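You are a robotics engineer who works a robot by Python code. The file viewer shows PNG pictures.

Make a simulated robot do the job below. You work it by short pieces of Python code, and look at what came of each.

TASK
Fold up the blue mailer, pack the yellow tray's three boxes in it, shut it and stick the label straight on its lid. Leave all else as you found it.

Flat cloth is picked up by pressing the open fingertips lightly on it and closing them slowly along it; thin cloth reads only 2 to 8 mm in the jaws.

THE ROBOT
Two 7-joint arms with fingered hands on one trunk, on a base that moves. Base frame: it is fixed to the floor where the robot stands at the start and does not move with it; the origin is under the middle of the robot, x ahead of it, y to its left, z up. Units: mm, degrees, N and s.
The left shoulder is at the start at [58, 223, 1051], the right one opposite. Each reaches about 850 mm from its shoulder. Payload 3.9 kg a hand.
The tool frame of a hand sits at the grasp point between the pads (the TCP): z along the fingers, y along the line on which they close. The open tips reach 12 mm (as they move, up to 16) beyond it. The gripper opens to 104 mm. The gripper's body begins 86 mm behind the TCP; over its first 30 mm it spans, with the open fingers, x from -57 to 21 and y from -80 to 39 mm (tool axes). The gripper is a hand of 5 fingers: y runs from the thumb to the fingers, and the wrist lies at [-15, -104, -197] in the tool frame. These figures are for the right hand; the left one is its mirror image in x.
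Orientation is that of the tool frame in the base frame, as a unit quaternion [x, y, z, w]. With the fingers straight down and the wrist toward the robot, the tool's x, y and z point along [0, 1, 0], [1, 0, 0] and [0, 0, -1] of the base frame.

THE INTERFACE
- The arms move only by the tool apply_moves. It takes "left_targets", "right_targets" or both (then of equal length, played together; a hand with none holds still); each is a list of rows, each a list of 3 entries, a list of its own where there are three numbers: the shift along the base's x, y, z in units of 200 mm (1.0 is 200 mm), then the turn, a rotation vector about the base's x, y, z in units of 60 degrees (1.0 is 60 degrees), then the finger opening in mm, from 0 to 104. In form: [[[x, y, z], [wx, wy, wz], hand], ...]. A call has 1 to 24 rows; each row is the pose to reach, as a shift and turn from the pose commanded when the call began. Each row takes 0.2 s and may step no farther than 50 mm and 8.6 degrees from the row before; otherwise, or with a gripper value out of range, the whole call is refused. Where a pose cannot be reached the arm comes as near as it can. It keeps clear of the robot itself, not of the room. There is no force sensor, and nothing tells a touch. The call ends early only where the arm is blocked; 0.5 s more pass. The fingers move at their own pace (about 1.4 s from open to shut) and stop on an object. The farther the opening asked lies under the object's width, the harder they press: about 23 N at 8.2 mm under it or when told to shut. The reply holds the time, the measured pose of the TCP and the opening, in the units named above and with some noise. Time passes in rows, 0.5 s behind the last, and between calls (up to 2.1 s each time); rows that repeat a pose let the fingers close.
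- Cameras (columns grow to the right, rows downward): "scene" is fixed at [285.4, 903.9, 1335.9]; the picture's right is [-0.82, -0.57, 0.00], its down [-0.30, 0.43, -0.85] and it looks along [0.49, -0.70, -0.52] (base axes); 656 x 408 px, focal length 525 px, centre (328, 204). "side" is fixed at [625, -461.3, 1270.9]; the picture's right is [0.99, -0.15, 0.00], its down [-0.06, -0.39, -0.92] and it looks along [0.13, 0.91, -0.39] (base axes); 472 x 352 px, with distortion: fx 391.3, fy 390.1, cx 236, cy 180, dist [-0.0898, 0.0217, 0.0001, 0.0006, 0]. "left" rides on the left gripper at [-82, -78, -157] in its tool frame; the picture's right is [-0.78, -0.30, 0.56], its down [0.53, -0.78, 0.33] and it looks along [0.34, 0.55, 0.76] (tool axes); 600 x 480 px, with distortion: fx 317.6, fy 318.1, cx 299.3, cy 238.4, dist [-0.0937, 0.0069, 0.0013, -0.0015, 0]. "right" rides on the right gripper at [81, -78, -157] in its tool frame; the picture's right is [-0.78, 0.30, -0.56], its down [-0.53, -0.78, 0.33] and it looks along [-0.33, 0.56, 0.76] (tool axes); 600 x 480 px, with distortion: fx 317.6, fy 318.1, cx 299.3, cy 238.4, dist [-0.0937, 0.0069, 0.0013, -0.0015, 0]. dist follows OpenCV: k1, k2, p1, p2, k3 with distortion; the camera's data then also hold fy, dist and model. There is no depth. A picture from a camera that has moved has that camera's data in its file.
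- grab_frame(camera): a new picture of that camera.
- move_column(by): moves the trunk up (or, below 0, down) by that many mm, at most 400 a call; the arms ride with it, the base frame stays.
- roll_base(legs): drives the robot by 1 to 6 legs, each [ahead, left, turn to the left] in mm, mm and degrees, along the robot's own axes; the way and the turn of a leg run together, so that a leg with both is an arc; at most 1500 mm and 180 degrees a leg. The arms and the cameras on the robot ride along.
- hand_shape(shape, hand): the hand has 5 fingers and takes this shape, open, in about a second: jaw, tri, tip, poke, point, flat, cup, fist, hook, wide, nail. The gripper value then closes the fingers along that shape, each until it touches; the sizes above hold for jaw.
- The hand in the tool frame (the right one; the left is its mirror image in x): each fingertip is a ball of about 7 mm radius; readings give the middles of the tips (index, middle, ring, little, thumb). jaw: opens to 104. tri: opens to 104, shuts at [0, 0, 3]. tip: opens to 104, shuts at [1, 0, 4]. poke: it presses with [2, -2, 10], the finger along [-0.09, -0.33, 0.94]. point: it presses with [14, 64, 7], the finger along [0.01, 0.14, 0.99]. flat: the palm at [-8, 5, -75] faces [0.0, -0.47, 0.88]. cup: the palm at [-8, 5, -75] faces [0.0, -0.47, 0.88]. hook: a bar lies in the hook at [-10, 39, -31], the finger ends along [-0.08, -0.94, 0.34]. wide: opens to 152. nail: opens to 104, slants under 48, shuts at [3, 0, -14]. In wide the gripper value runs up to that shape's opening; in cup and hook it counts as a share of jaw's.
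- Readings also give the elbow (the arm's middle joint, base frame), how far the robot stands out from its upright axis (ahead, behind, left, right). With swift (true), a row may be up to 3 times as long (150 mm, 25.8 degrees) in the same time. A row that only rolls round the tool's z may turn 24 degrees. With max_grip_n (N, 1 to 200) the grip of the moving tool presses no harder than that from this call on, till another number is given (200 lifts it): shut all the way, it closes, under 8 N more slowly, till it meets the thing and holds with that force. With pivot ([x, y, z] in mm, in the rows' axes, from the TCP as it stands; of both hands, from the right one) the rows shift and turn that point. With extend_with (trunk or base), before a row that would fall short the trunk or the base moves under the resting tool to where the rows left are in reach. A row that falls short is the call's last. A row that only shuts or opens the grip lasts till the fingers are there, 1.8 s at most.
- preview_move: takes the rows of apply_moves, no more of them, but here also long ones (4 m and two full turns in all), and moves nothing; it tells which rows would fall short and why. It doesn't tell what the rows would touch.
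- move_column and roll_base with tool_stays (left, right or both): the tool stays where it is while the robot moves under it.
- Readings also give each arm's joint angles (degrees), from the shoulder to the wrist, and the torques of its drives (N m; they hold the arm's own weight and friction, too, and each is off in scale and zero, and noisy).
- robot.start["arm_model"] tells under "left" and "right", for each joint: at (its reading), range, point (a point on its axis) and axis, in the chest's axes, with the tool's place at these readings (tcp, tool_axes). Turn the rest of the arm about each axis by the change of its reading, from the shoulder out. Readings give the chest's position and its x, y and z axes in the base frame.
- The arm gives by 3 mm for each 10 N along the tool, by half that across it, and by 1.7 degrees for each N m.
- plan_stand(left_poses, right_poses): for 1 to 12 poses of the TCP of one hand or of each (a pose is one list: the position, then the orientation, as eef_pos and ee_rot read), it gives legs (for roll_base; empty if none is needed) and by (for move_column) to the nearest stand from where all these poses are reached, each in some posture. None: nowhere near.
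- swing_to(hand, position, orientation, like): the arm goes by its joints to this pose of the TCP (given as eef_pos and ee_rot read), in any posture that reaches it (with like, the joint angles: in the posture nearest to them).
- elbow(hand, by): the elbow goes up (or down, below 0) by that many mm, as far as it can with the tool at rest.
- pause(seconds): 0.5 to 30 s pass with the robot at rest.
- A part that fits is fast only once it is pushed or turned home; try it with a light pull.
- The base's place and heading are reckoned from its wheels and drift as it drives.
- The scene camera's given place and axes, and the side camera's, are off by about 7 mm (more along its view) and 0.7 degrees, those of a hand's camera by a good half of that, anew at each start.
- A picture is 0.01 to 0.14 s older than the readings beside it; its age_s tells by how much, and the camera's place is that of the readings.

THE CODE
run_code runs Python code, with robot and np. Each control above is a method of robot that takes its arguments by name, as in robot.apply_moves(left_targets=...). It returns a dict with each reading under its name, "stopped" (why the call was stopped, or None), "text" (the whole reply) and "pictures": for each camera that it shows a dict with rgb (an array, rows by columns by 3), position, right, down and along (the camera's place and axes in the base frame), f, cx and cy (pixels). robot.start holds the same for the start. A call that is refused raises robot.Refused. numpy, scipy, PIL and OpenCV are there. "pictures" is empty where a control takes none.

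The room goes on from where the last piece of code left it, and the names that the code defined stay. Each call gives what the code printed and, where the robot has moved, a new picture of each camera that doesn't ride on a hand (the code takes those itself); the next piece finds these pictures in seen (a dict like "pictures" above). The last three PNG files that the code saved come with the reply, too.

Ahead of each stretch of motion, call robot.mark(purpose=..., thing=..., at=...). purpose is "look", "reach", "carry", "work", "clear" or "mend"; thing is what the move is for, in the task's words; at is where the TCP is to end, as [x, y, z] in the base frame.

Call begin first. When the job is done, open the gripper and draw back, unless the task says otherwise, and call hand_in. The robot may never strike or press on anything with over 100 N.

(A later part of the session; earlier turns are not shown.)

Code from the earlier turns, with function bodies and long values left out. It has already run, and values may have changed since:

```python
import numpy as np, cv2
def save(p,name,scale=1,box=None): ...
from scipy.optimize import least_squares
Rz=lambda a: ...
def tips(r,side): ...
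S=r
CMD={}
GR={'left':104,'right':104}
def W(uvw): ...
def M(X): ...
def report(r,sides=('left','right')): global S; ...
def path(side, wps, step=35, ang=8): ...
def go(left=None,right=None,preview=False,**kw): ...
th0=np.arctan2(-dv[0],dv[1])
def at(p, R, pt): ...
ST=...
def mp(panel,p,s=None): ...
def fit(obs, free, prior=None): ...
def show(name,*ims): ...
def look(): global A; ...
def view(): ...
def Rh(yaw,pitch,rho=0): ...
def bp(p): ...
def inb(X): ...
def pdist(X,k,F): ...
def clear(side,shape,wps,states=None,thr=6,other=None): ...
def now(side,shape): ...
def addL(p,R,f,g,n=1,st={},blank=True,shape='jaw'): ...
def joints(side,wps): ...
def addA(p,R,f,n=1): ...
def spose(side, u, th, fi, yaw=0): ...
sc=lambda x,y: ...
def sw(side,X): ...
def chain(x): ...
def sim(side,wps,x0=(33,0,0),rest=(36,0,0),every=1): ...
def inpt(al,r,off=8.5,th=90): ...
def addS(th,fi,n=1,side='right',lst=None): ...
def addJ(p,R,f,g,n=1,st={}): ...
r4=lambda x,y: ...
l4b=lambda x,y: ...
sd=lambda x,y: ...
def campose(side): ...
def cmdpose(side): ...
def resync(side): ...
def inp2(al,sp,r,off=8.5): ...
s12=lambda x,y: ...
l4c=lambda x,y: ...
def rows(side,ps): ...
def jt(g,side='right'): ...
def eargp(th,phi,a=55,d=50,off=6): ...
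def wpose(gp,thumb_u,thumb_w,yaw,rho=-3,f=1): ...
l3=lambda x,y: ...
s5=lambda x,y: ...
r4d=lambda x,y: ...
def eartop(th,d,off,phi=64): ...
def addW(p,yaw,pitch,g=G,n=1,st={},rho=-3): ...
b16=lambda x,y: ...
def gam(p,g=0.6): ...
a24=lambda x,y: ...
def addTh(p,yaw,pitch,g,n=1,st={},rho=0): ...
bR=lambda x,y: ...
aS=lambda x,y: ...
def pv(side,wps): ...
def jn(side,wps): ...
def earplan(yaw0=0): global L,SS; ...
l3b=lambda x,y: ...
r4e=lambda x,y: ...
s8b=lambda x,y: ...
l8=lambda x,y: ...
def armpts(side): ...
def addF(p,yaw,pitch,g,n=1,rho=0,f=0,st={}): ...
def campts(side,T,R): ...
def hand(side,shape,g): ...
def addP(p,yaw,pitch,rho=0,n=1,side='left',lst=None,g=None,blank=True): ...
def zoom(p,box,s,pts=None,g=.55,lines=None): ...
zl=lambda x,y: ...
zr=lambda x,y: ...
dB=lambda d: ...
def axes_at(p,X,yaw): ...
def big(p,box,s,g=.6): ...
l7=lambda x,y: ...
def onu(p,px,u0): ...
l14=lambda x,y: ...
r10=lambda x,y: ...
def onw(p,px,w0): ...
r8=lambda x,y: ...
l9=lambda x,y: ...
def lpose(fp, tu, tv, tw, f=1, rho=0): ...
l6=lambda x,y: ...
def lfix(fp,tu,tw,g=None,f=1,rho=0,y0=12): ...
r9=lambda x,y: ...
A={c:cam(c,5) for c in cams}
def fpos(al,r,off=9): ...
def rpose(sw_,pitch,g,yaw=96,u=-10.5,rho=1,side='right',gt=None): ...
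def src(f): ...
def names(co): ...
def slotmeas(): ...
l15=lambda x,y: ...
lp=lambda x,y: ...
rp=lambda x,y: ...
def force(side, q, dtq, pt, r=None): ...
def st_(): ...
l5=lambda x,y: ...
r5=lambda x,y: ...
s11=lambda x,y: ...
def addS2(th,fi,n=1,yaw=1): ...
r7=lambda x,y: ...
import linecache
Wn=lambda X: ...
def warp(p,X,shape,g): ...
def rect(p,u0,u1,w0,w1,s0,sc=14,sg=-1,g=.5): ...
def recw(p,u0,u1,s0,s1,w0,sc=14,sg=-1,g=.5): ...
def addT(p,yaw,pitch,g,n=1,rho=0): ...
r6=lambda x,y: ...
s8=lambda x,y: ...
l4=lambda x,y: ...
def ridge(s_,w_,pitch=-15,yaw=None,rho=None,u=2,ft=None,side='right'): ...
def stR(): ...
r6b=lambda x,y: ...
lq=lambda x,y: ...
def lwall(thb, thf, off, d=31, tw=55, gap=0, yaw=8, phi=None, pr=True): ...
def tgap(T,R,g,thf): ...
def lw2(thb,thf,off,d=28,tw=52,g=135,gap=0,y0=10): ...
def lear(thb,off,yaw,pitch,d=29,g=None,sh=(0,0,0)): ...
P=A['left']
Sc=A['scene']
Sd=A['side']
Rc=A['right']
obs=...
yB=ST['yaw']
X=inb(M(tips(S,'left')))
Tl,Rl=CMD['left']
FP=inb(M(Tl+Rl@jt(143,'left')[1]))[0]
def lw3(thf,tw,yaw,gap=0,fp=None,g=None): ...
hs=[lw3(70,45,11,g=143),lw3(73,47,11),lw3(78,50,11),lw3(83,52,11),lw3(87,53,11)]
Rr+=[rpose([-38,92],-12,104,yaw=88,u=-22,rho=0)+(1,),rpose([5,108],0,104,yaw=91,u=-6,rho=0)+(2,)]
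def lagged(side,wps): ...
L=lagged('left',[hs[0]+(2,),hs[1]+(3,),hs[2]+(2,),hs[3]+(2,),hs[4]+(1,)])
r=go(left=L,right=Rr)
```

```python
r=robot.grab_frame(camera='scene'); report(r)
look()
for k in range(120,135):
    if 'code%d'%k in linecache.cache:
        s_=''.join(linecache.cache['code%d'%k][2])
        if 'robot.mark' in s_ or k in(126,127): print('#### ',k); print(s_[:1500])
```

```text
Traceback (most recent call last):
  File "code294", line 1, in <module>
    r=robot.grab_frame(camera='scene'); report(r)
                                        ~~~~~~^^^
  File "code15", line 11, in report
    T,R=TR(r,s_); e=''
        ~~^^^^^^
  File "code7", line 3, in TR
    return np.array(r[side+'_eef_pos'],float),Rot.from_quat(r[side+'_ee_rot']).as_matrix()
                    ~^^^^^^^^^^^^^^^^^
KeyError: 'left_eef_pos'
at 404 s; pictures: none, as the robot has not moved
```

```python
r=robot.pause(seconds=0.5); report(r); print(S['left_fingertips'])
look()
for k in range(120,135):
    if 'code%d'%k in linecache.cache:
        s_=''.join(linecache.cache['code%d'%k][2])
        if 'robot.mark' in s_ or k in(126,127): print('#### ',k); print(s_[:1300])
```

```text
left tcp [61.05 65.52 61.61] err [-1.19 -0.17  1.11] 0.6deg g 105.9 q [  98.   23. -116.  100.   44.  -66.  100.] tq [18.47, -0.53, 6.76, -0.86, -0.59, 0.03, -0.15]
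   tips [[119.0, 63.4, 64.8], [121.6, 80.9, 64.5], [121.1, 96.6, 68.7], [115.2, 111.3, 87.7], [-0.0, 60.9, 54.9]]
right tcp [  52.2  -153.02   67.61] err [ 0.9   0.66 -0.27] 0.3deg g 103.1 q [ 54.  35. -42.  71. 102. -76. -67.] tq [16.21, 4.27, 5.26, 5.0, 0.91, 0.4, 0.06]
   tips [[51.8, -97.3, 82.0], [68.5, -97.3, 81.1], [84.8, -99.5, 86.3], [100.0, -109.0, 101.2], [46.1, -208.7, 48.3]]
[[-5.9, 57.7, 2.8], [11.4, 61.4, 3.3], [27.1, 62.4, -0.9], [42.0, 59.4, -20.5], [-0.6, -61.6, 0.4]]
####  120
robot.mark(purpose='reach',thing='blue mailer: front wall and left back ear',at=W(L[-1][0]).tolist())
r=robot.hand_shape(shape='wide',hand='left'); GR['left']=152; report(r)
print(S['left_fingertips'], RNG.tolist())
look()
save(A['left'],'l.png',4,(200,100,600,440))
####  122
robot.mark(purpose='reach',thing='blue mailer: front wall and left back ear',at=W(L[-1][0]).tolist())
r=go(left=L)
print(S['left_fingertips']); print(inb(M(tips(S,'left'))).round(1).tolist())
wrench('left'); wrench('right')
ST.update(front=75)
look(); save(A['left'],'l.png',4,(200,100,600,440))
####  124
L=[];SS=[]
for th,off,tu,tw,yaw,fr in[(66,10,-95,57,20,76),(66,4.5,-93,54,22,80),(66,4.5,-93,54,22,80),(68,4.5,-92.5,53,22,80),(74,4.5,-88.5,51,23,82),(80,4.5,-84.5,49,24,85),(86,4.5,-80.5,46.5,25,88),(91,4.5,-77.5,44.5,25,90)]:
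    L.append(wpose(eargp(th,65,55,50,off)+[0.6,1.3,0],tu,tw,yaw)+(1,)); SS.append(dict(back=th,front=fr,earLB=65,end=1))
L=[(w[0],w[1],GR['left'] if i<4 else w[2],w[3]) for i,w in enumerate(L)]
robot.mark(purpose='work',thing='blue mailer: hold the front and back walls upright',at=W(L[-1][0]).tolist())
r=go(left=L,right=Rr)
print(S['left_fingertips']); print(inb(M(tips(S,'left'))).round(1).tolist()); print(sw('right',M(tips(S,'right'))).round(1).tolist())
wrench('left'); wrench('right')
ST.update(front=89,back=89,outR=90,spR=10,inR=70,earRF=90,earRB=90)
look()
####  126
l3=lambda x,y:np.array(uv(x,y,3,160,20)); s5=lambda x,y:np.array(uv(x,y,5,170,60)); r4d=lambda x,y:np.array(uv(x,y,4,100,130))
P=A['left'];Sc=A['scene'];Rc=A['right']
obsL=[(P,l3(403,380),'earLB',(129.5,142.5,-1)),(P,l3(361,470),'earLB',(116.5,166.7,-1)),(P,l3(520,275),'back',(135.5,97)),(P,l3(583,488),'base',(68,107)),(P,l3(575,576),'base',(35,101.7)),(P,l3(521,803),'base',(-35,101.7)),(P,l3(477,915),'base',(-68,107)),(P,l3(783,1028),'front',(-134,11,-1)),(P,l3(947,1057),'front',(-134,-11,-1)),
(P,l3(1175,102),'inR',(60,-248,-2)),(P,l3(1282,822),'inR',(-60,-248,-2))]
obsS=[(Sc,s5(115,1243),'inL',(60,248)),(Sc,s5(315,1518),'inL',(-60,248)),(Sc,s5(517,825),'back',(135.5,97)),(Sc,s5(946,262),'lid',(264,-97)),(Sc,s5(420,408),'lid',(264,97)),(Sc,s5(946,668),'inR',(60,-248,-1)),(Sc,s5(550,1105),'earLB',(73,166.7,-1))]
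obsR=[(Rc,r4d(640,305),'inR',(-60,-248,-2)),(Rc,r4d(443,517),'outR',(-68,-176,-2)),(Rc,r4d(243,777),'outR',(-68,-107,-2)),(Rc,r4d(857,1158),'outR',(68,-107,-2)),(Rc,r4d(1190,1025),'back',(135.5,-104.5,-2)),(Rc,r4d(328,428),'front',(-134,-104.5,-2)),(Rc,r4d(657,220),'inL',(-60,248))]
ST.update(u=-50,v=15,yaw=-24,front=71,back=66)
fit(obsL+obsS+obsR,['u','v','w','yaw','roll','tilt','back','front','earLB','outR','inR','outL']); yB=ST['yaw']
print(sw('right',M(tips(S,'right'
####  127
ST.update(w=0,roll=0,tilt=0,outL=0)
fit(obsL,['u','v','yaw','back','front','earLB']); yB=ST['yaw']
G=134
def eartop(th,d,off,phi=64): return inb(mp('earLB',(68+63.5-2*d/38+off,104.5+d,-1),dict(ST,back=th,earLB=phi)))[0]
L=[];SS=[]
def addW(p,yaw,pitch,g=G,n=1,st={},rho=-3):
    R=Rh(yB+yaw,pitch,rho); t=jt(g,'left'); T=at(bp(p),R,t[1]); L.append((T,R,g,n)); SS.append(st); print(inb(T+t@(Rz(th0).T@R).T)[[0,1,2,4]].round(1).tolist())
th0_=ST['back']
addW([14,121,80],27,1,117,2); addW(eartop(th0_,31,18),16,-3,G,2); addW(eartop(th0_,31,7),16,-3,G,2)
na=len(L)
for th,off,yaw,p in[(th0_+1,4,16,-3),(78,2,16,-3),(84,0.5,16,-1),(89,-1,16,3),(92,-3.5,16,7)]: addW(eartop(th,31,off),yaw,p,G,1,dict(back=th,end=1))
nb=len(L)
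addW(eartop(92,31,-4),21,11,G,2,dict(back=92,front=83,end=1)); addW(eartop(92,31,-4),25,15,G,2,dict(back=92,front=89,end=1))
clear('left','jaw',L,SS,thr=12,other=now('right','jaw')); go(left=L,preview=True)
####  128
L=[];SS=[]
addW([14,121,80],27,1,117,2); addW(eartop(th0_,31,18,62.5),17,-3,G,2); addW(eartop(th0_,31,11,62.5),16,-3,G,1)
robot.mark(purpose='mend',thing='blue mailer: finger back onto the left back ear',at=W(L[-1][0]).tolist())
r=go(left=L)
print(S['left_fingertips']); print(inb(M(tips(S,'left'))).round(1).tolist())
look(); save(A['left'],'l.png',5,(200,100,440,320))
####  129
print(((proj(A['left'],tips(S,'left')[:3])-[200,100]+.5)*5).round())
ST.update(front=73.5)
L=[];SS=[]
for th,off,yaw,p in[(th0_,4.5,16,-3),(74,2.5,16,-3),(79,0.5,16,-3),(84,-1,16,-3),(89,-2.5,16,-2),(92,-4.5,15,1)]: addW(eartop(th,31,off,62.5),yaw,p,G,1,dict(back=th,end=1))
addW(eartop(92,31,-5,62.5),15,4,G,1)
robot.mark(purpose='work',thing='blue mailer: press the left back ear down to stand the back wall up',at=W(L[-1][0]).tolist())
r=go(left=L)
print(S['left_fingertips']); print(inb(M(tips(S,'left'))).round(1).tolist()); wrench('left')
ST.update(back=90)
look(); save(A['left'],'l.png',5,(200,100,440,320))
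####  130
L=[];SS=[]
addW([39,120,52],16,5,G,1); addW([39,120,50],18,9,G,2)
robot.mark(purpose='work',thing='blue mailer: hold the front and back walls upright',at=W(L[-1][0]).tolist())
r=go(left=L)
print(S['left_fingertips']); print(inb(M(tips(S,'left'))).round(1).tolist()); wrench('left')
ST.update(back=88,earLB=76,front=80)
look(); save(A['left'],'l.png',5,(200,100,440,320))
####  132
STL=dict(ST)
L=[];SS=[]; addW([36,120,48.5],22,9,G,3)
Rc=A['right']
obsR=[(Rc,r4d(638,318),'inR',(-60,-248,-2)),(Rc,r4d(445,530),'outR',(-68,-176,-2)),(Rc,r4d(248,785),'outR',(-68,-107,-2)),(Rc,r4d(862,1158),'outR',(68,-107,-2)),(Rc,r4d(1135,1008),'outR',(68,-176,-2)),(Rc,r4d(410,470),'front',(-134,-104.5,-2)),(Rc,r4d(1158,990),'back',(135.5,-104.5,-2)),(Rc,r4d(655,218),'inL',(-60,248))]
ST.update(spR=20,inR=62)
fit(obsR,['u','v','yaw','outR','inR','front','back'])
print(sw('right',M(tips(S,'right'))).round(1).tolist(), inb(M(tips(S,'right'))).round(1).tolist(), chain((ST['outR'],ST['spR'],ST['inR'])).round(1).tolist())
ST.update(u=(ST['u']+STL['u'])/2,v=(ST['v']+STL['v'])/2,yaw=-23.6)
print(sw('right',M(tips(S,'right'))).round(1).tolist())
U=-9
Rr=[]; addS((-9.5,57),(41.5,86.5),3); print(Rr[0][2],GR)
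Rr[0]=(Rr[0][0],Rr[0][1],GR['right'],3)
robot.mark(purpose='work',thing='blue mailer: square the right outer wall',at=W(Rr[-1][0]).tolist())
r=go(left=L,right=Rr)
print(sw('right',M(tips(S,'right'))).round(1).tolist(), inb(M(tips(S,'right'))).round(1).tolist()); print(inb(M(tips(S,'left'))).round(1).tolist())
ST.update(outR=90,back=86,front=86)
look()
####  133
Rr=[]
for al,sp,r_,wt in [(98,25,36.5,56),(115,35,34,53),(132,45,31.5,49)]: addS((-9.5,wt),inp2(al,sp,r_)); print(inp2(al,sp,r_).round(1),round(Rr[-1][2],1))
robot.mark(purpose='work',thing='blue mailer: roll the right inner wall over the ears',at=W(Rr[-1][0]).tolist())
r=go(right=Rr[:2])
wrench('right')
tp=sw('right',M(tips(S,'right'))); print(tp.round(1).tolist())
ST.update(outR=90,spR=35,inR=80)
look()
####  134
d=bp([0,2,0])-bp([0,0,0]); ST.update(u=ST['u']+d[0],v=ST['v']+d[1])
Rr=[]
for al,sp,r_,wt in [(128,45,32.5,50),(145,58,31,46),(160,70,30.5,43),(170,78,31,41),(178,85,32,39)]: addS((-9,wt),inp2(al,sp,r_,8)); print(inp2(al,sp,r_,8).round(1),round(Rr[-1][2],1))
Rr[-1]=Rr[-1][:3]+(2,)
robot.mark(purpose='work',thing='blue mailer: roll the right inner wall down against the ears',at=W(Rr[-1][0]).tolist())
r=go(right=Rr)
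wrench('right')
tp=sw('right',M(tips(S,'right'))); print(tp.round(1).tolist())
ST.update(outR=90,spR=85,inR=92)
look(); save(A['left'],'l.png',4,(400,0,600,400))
at 404 s; pictures: scene, side, a.png, b.png
```

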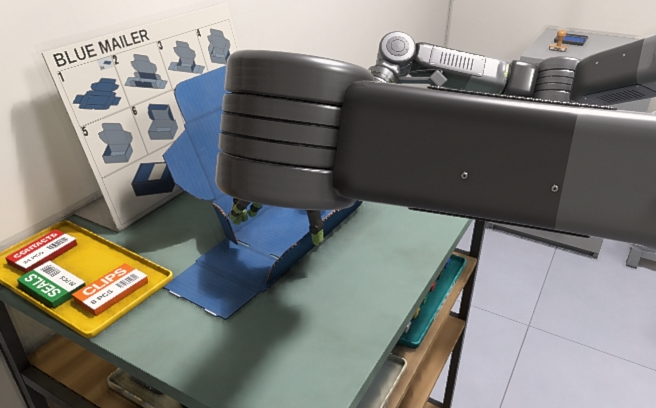

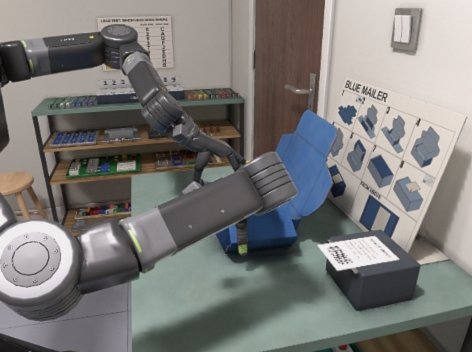

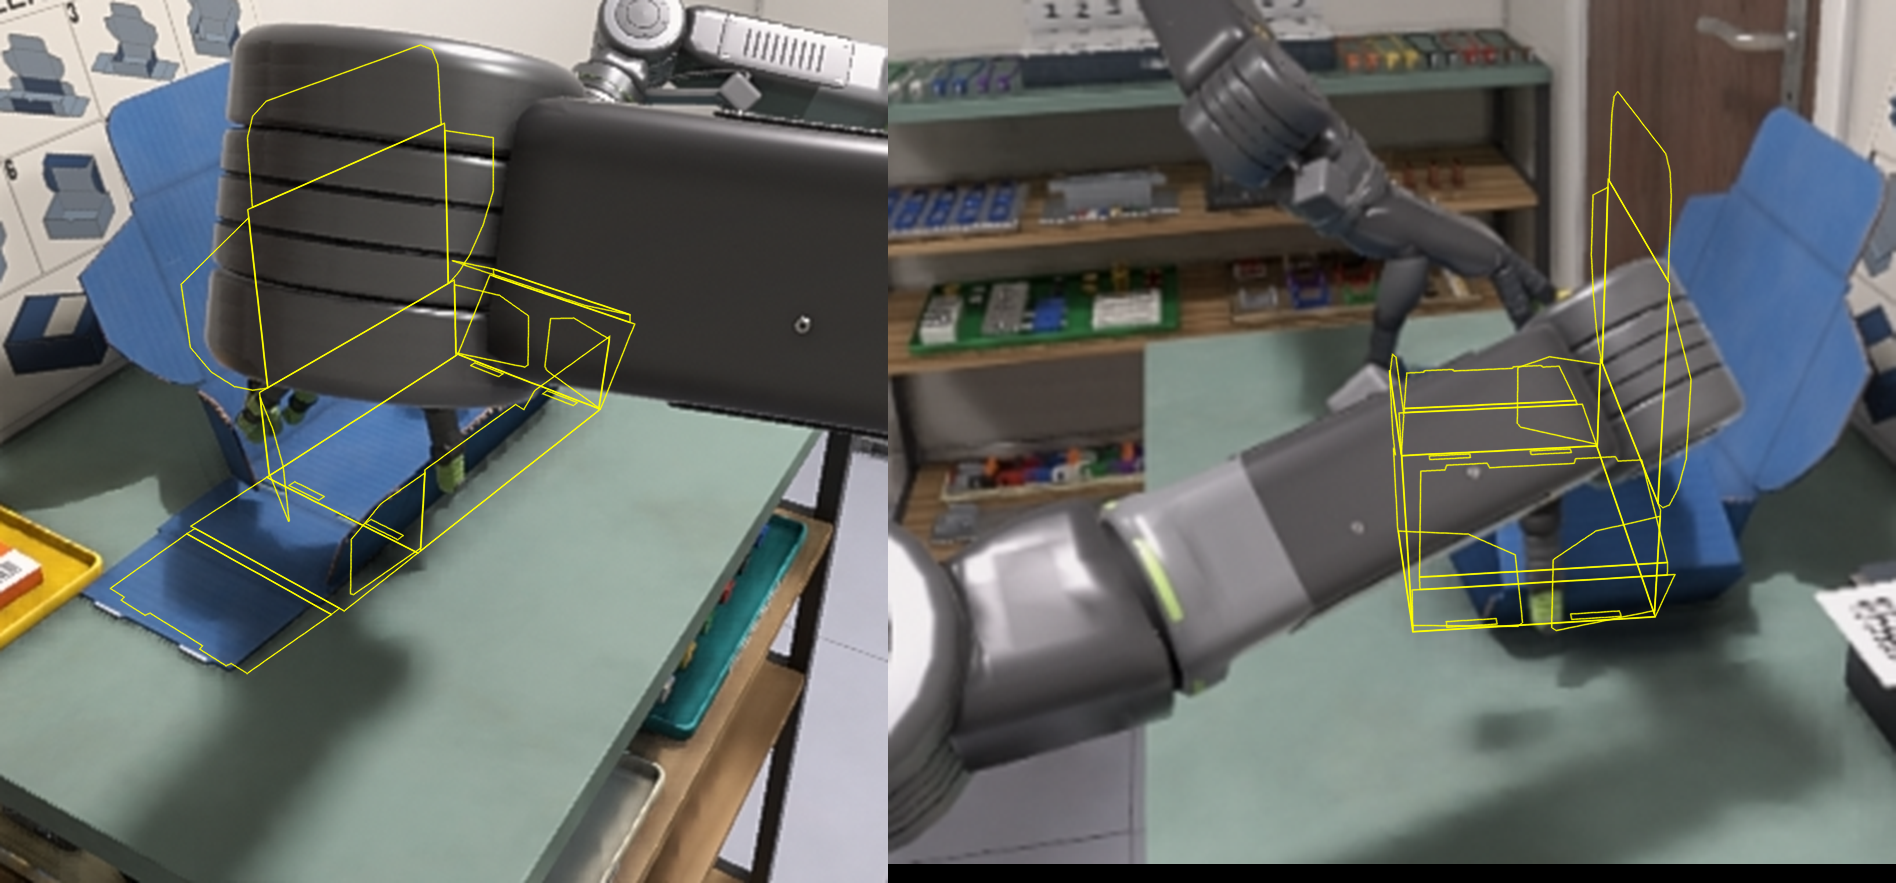

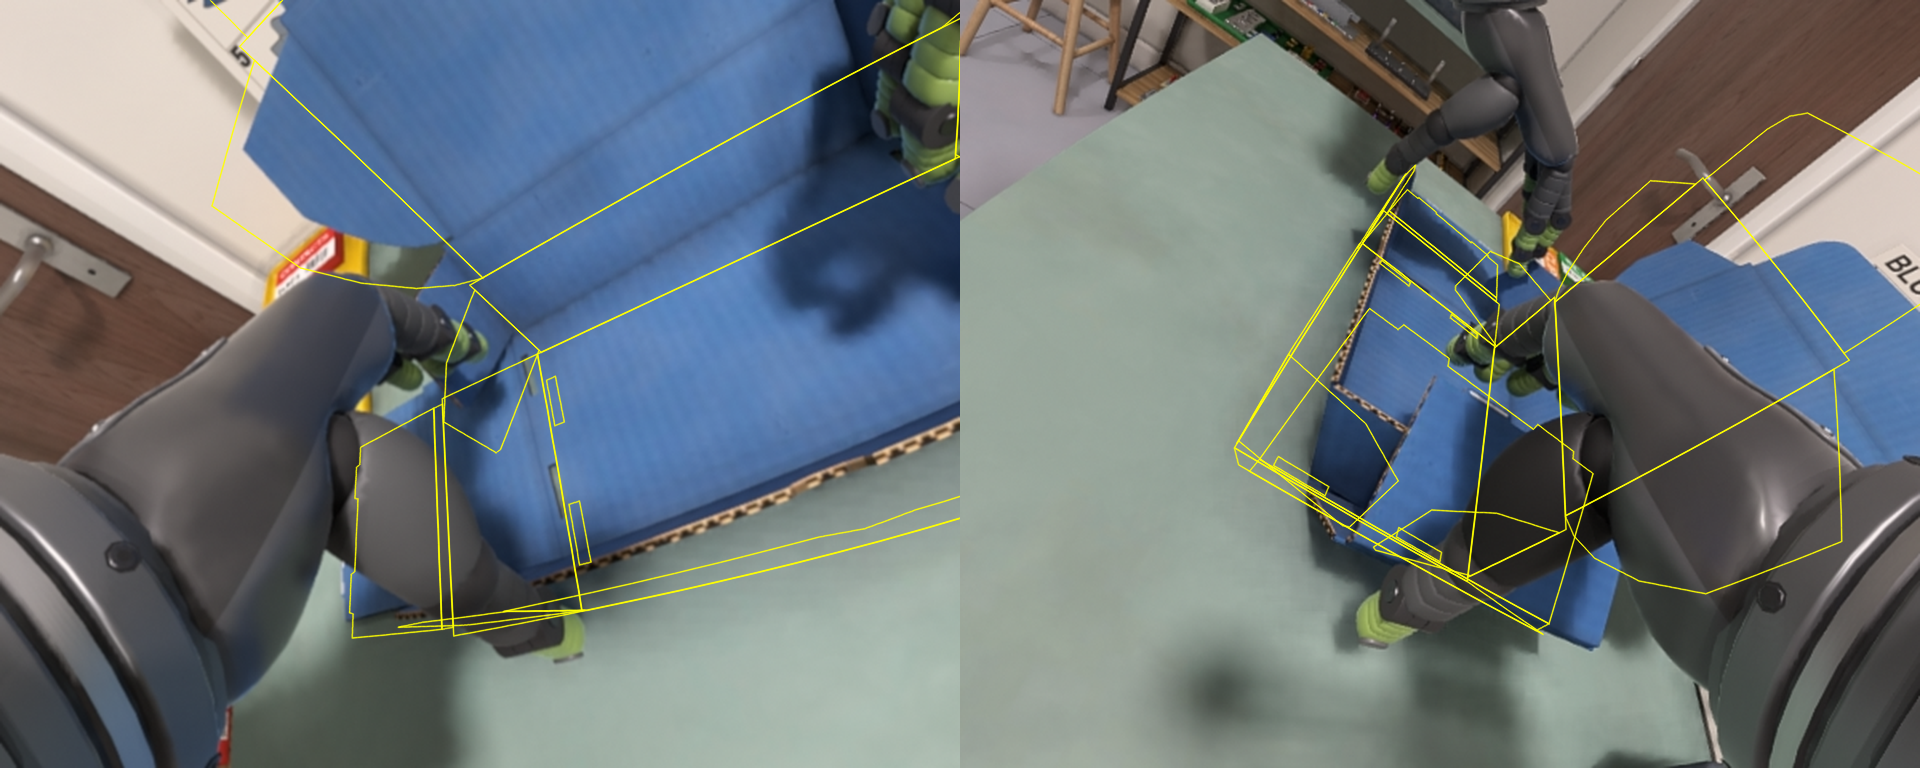

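```python
P=A['left']; Sc=A['scene']; Sd=A['side']; Rc=A['right']
ST.update(u=95,v=-35,yaw=-4,front=72,back=69,outR=52,spR=45,inR=55)
obs=[(P,b16(525,329),'base',(67,106)),(P,b16(528,355),'base',(49,102)),(P,b16(535,395),'base',(21,102)),(P,b16(553,466),'base',(-21,102)),(P,b16(561,518),'base',(-49,102)),(P,b16(452,238),'back',(135.5,97)),(P,b16(244,148),'dustL',(236,155.3)),(P,b16(346,621),'inL',(-60,248)),
(Rc,bR(1335,384),'front',(-134,-104.5,-1)),(Rc,bR(1388,212),'front',(-134,104.5,-1)),(Sc,a24(84,596),'inL',(60,248)),(Sc,a24(228,668),'inL',(-60,248)),(Sc,a24(80,273),'dustL',(236,155.3)),(Rc,bR(1435,376),'inR',(-60,-248,-1)),(Rc,bR(1470,392),'inR',(-46,-251,-1)),(Rc,bR(1335,540),'outR',(-68,-176,-1)),(Rc,bR(1594,650),'outR',(68,-176,-1)),(Sd,aS(1742,568),'outR',(68,-176,-1)),(Sd,aS(1720,600),'base',(68,-107,-2))]
fit(obs,['u','v','yaw','front','back','inR','outR']); yB=ST['yaw']
print(inb(M(tips(S,'left'))).round(1).tolist()); print(sw('right',M(tips(S,'right'))).round(1).tolist(),inb(M(tips(S,'right')))[:,0],'flap corner',mp('inL',(60,248)))
print([sw('right',mp(a,b)).round(1).tolist() for a,b in (('outR',(0,-176)),('inR',(0,-183)),('inR',(0,-251)))])
view(); show('c.png',zoom(Sc,(10,200,210,330),6),big(Rc,(200,210,420,420),3,.5))
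```

```text
{'u': 100.8, 'v': -33.6, 'yaw': -3.1, 'front': 70.6, 'back': 69.7, 'inR': 63.2, 'outR': 45.2} res [[-7.2, 4.2], [-1.8, 0.5], [0.1, 0.3], [-0.2, -0.7], [3.2, 0.4], [2.3, -0.5], [0.0, 0.4], [1.3, -1.1], [-0.5, -0.9], [12.3, -19.5], [-0.7, -1.4], [0.5, 0.3], [0.4, 1.7], [1.5, 0.9], [-1.5, -1.9], [0.6, -0.2], [1.1, 2.0], [1.5, 0.8], [-1.7, 0.2]]
[[13.0, 97.9, 64.8], [14.7, 115.5, 64.5], [13.4, 131.2, 68.7], [6.6, 145.6, 87.7], [-105.7, 89.0, 54.9]]
[[40.8, 83.0], [41.7, 82.1], [40.3, 87.3], [31.7, 102.2], [-70.7, 49.3]] [-45.51 -28.76 -12.4    3.31 -45.14] flap corner [173.98 210.78   0.  ]
[[[-48.6, 50.0]], [[-48.6, 57.0]], [[12.2, 87.4]]]
at 404 s; pictures: a.png, b.png, c.png
```

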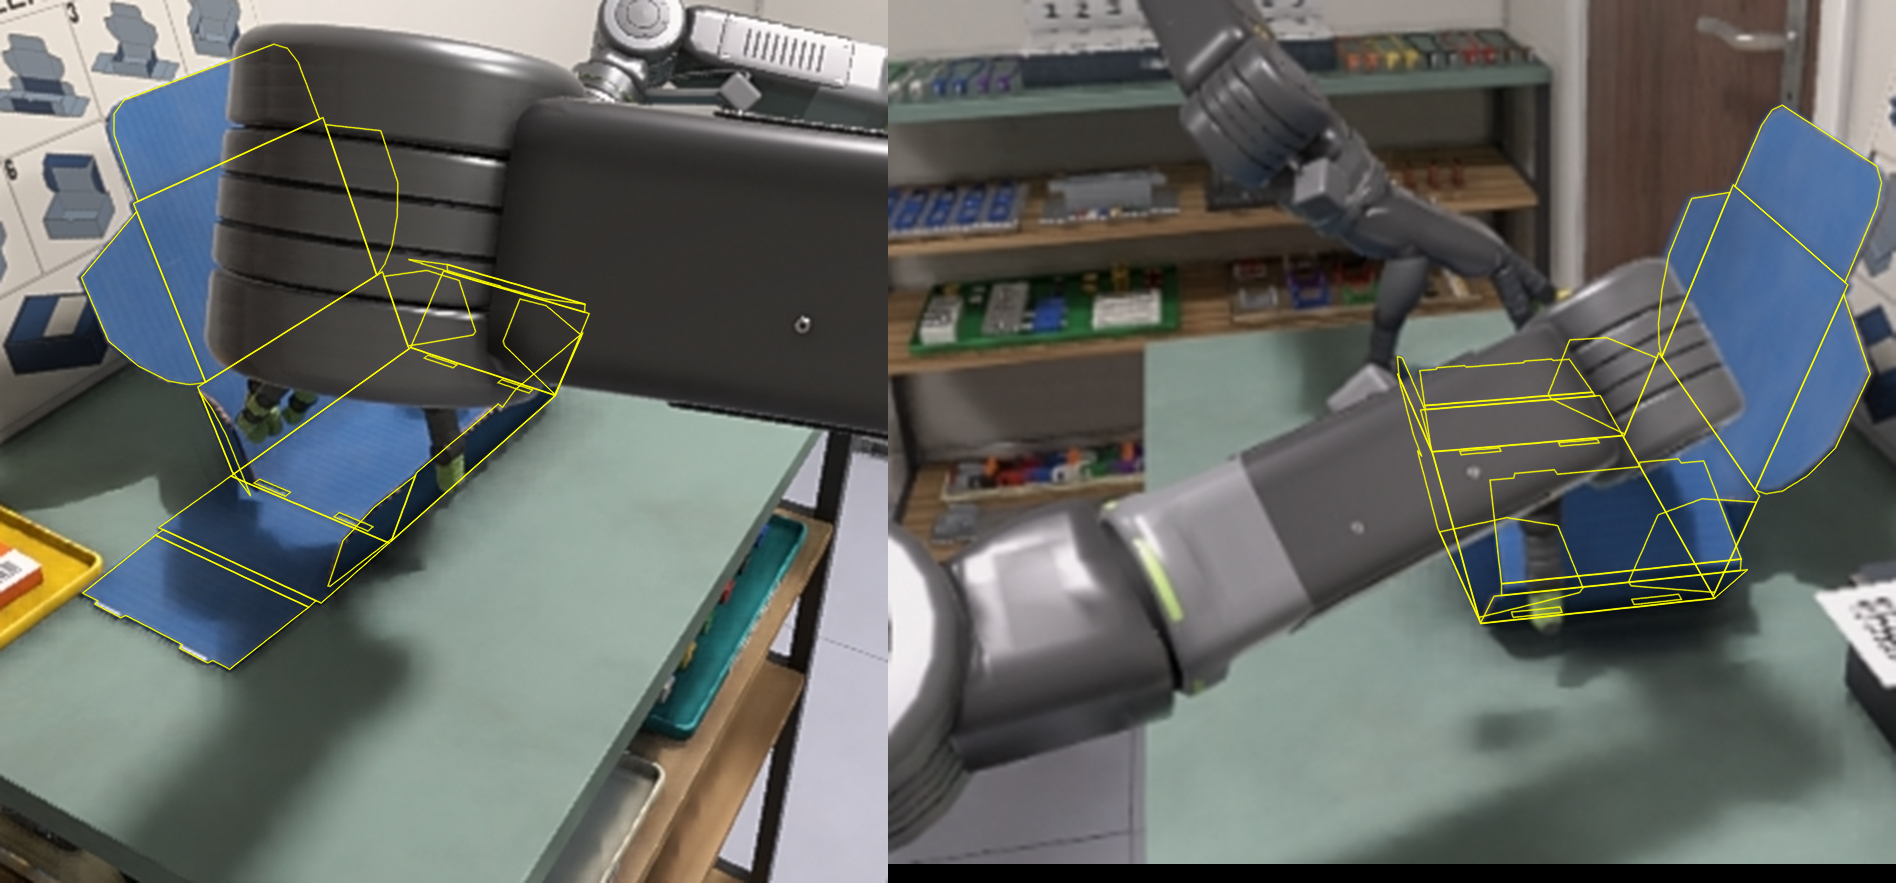

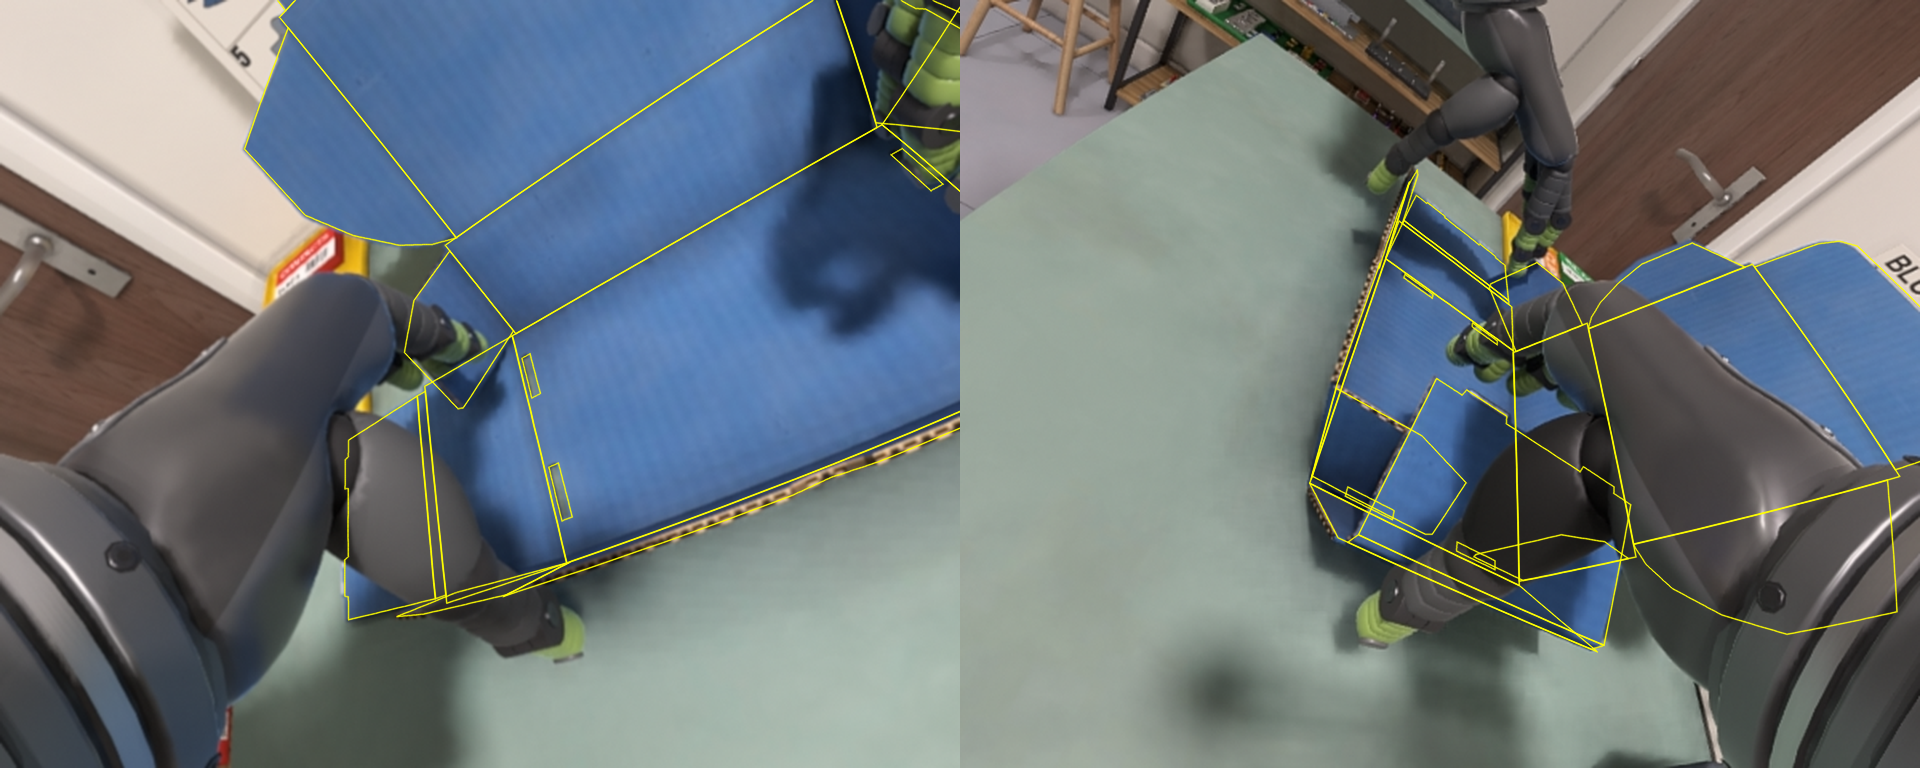

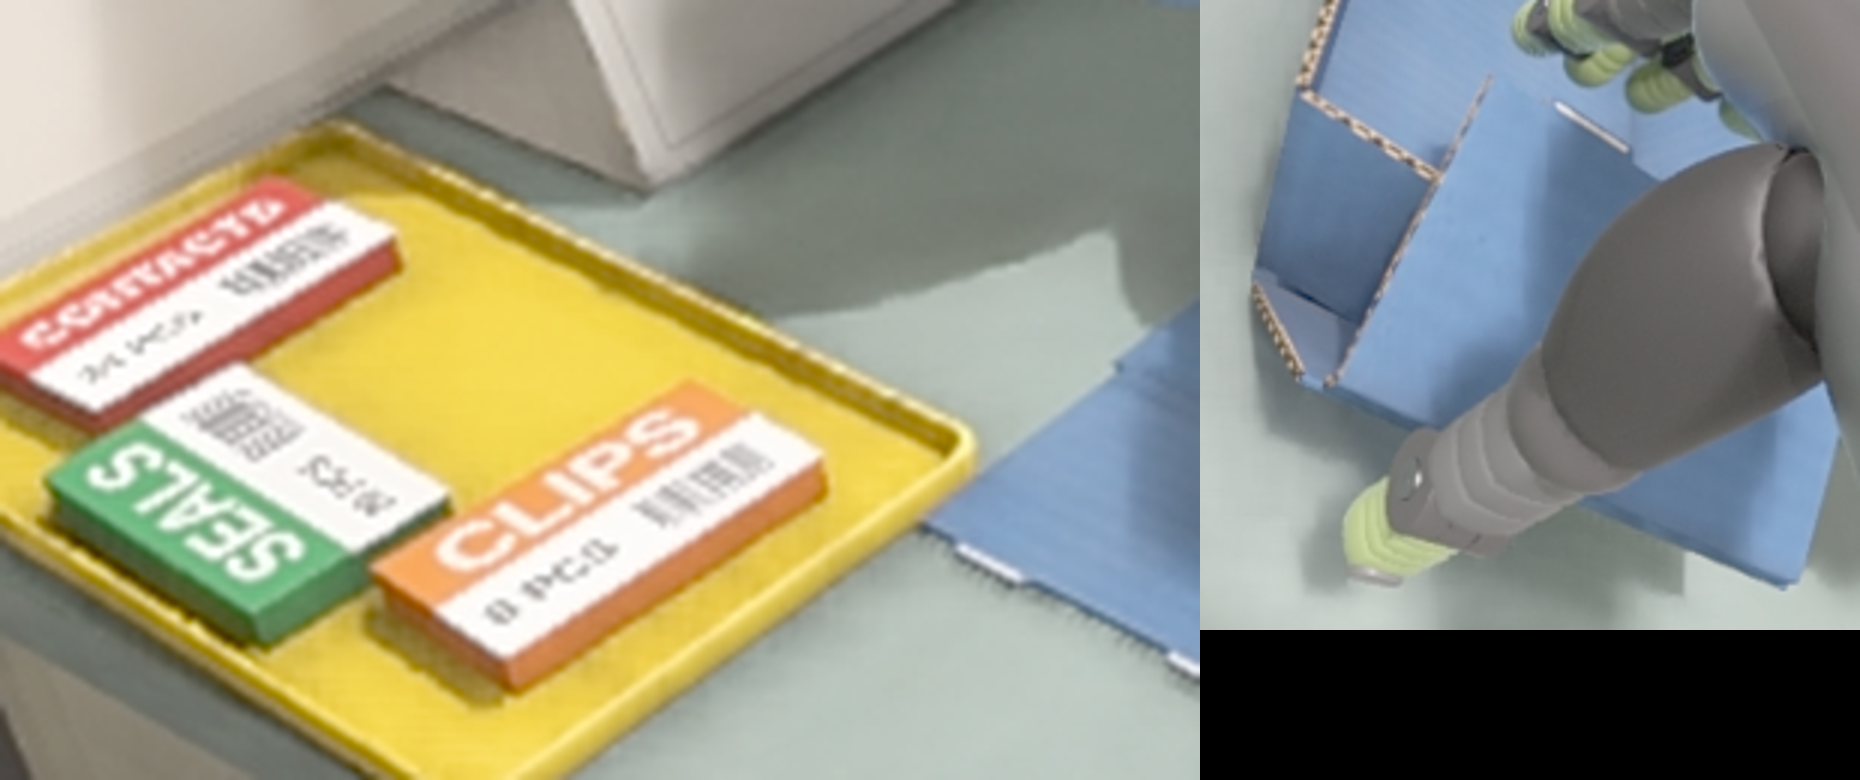

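```python
ST['earLB']=66; G=143
Rr=[rpose([50,118],4,90,yaw=92,u=-22,rho=0)+(2,),rpose([108,106],0,50,yaw=90,u=-6,rho=0)+(2,),rpose([115,45],0,40,yaw=90,u=-3,rho=0)+(2,),rpose([115,12],-1,40,yaw=90,u=-3,rho=0)+(1,),rpose([113,-1],-2,40,yaw=90,u=-3,rho=0)+(2,)]
Tl,Rl=CMD['left']; L=[(M(Tl)+dB([-4,2,24]),Rh(yB+8,0),G,3)]
clear('right','jaw',Rr,None,thr=12,other=armpts('left')); go(left=L,right=Rr,preview=True); joints('right',Rr)
```

```text
g 90 f [ 50 118] tips [[49.7, 119.4], [50.3, 118.6], [51.6, 122.6], [-54.9, 113.1]]
g 50 f [108 106] tips [[108.0, 107.2], [108.0, 106.8], [109.0, 110.8], [43.0, 108.2]]
g 40 f [115  45] tips [[115.0, 46.2], [115.0, 45.8], [116.0, 49.8], [60.0, 47.2]]
g 40 f [115  12] tips [[115.0, 13.2], [115.0, 12.8], [116.1, 16.8], [60.0, 15.2]]
g 40 f [113  -1] tips [[113.0, 0.2], [113.0, -0.2], [114.1, 3.8], [58.1, 3.1]]
0 wp 0 {'spR': (11.6, 't2')}
1 wp 0 {}
2 wp 1 {}
3 wp 1 {}
4 wp 2 {}
5 wp 2 {}
6 wp 3 {'base': (4.8, 'm2'), 'table': (6.8, 'm2')}
7 wp 4 {'base': (-1.7, 'm2'), 'table': (0.3, 'm2')}
8 wp 4 {'base': (-7.8, 'i2'), 'table': (-6.2, 'm2')}
9 rows: every row is in reach
left fingertips at the last pose, as now bent (base frame): [[775.0, 400.0, 904.0], [776.0, 417.0, 904.0], [774.0, 433.0, 908.0], [768.0, 449.0, 927.0], [657.0, 385.0, 907.0]]
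right fingertips at the last pose, as now bent (base frame): [[757.0, 334.0, 821.0], [774.0, 337.0, 820.0], [790.0, 338.0, 824.0], [806.0, 336.0, 842.0], [767.0, 219.0, 826.0]]
0 [63, 34, -50, 70, 101, -78, -63] 0.0 [-211. -394.  220.]
1 [73, 32, -59, 66, 102, -80, -61] 0.0 [-188. -382.  259.]
2 [75, 26, -62, 64, 99, -78, -57] 0.0 [-173. -354.  262.]
3 [76, 20, -64, 60, 96, -77, -54] 0.0 [-159. -321.  266.]
4 [73, 19, -63, 58, 93, -75, -56] 0.0 [-161. -312.  250.]
5 [70, 17, -62, 55, 91, -73, -59] 0.0 [-163. -301.  234.]
6 [68, 15, -61, 51, 89, -72, -62] 0.0 [-166. -291.  221.]
7 [67, 14, -61, 51, 88, -72, -62] 0.0 [-167. -289.  219.]
8 [67, 14, -61, 50, 88, -72, -62] 0.0 [-167. -287.  217.]
at 404 s; pictures: scene, side
```

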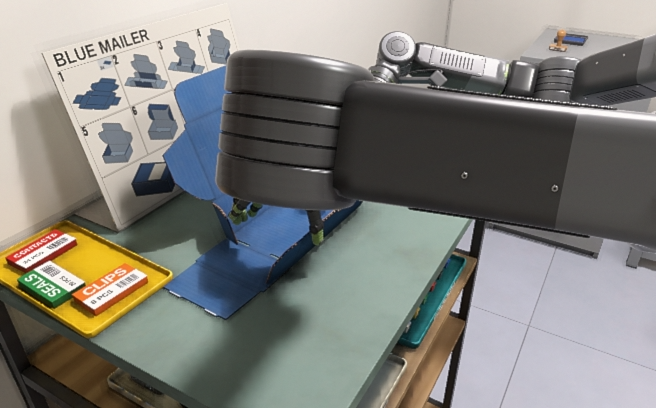

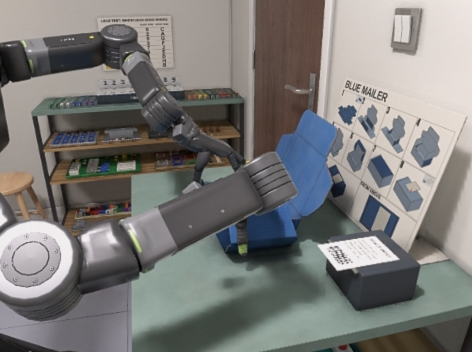

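```python
def carried(pose,new):
    # a hand pose that rides with the box when the box goes to new=(u,v,yaw)
    d=np.radians(new[2]-ST['yaw']); c_=np.array([ST['u'],ST['v'],0]); return np.array([new[0],new[1],0])+Rz(d)@(pose[0]-c_),Rz(d)@pose[1],pose[2]
new=(22,-47,-6); n0=len(path('right',Rr))
Rr.append(carried(Rr[-1],new)+(5,)); Rr[-1]=(Rr[-1][0]+[-2,0,0],)+Rr[-1][1:]
hl=carried(lear(69.7,24,9,-1,d=24),new)
L+=[(None,None,None,n0-3),hl+(5,)]
robot.mark(purpose='mend',thing='blue mailer: hold its floor and draw it clear of the tray',at=W(Rr[-1][0]).tolist())
r=go(left=L,right=Rr); ST.update(u=new[0],v=new[1],yaw=new[2]); yB=ST['yaw']
print(inb(M(tips(S,'left'))).round(1).tolist(),sw('right',M(tips(S,'right'))).round(1).tolist())
look(); save(A['left'],'l.png',5,(200,100,440,320))
```

```text
[[80.1, 97.6, 89.7], [77.7, 115.2, 88.3], [75.6, 130.0, 91.4], [-75.5, 80.3, 92.8]] gap 25.5
left tcp [32.9  45.04 80.71] err [-1.91  0.99 -0.91] 0.5deg g 144.1 q [ 101.   21. -113.  100.   56.  -68.   95.] tq [18.1, -0.16, 6.83, -1.24, -0.49, 0.16, -0.2]
   tips [[111.6, 44.1, 88.7], [110.6, 60.5, 87.9], [110.3, 77.7, 92.3], [104.7, 94.1, 113.1], [-45.9, 40.6, 92.8]]
right tcp [ 15.58 -63.68  11.91] err [3.23 3.48 8.16] 1.3deg g 41.5 q [ 57.  28. -58.  82.  81. -70. -44.] tq [7.13, 3.49, -0.75, 2.37, -0.57, -1.57, -0.08]
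   tips [[12.3, -34.4, 7.7], [29.5, -38.9, 7.8], [44.9, -38.9, 11.7], [60.8, -37.8, 23.0], [12.5, -91.2, 9.2]]
  >> left joints allow a turn about the tool's z of: [50.0, -130.0]
  >> right joints allow a turn about the tool's z of: [130.0, -120.0]
[[79.6, 100.0, 88.7], [76.9, 116.2, 87.9], [74.7, 133.3, 92.3], [67.5, 149.0, 113.1], [-76.7, 80.0, 92.8]] [[118.5, 8.7], [115.8, 8.8], [117.5, 12.7], [120.2, 24.0], [62.1, 10.2]]
at 407 s; pictures: scene, side, a.png, b.png, l.png
```

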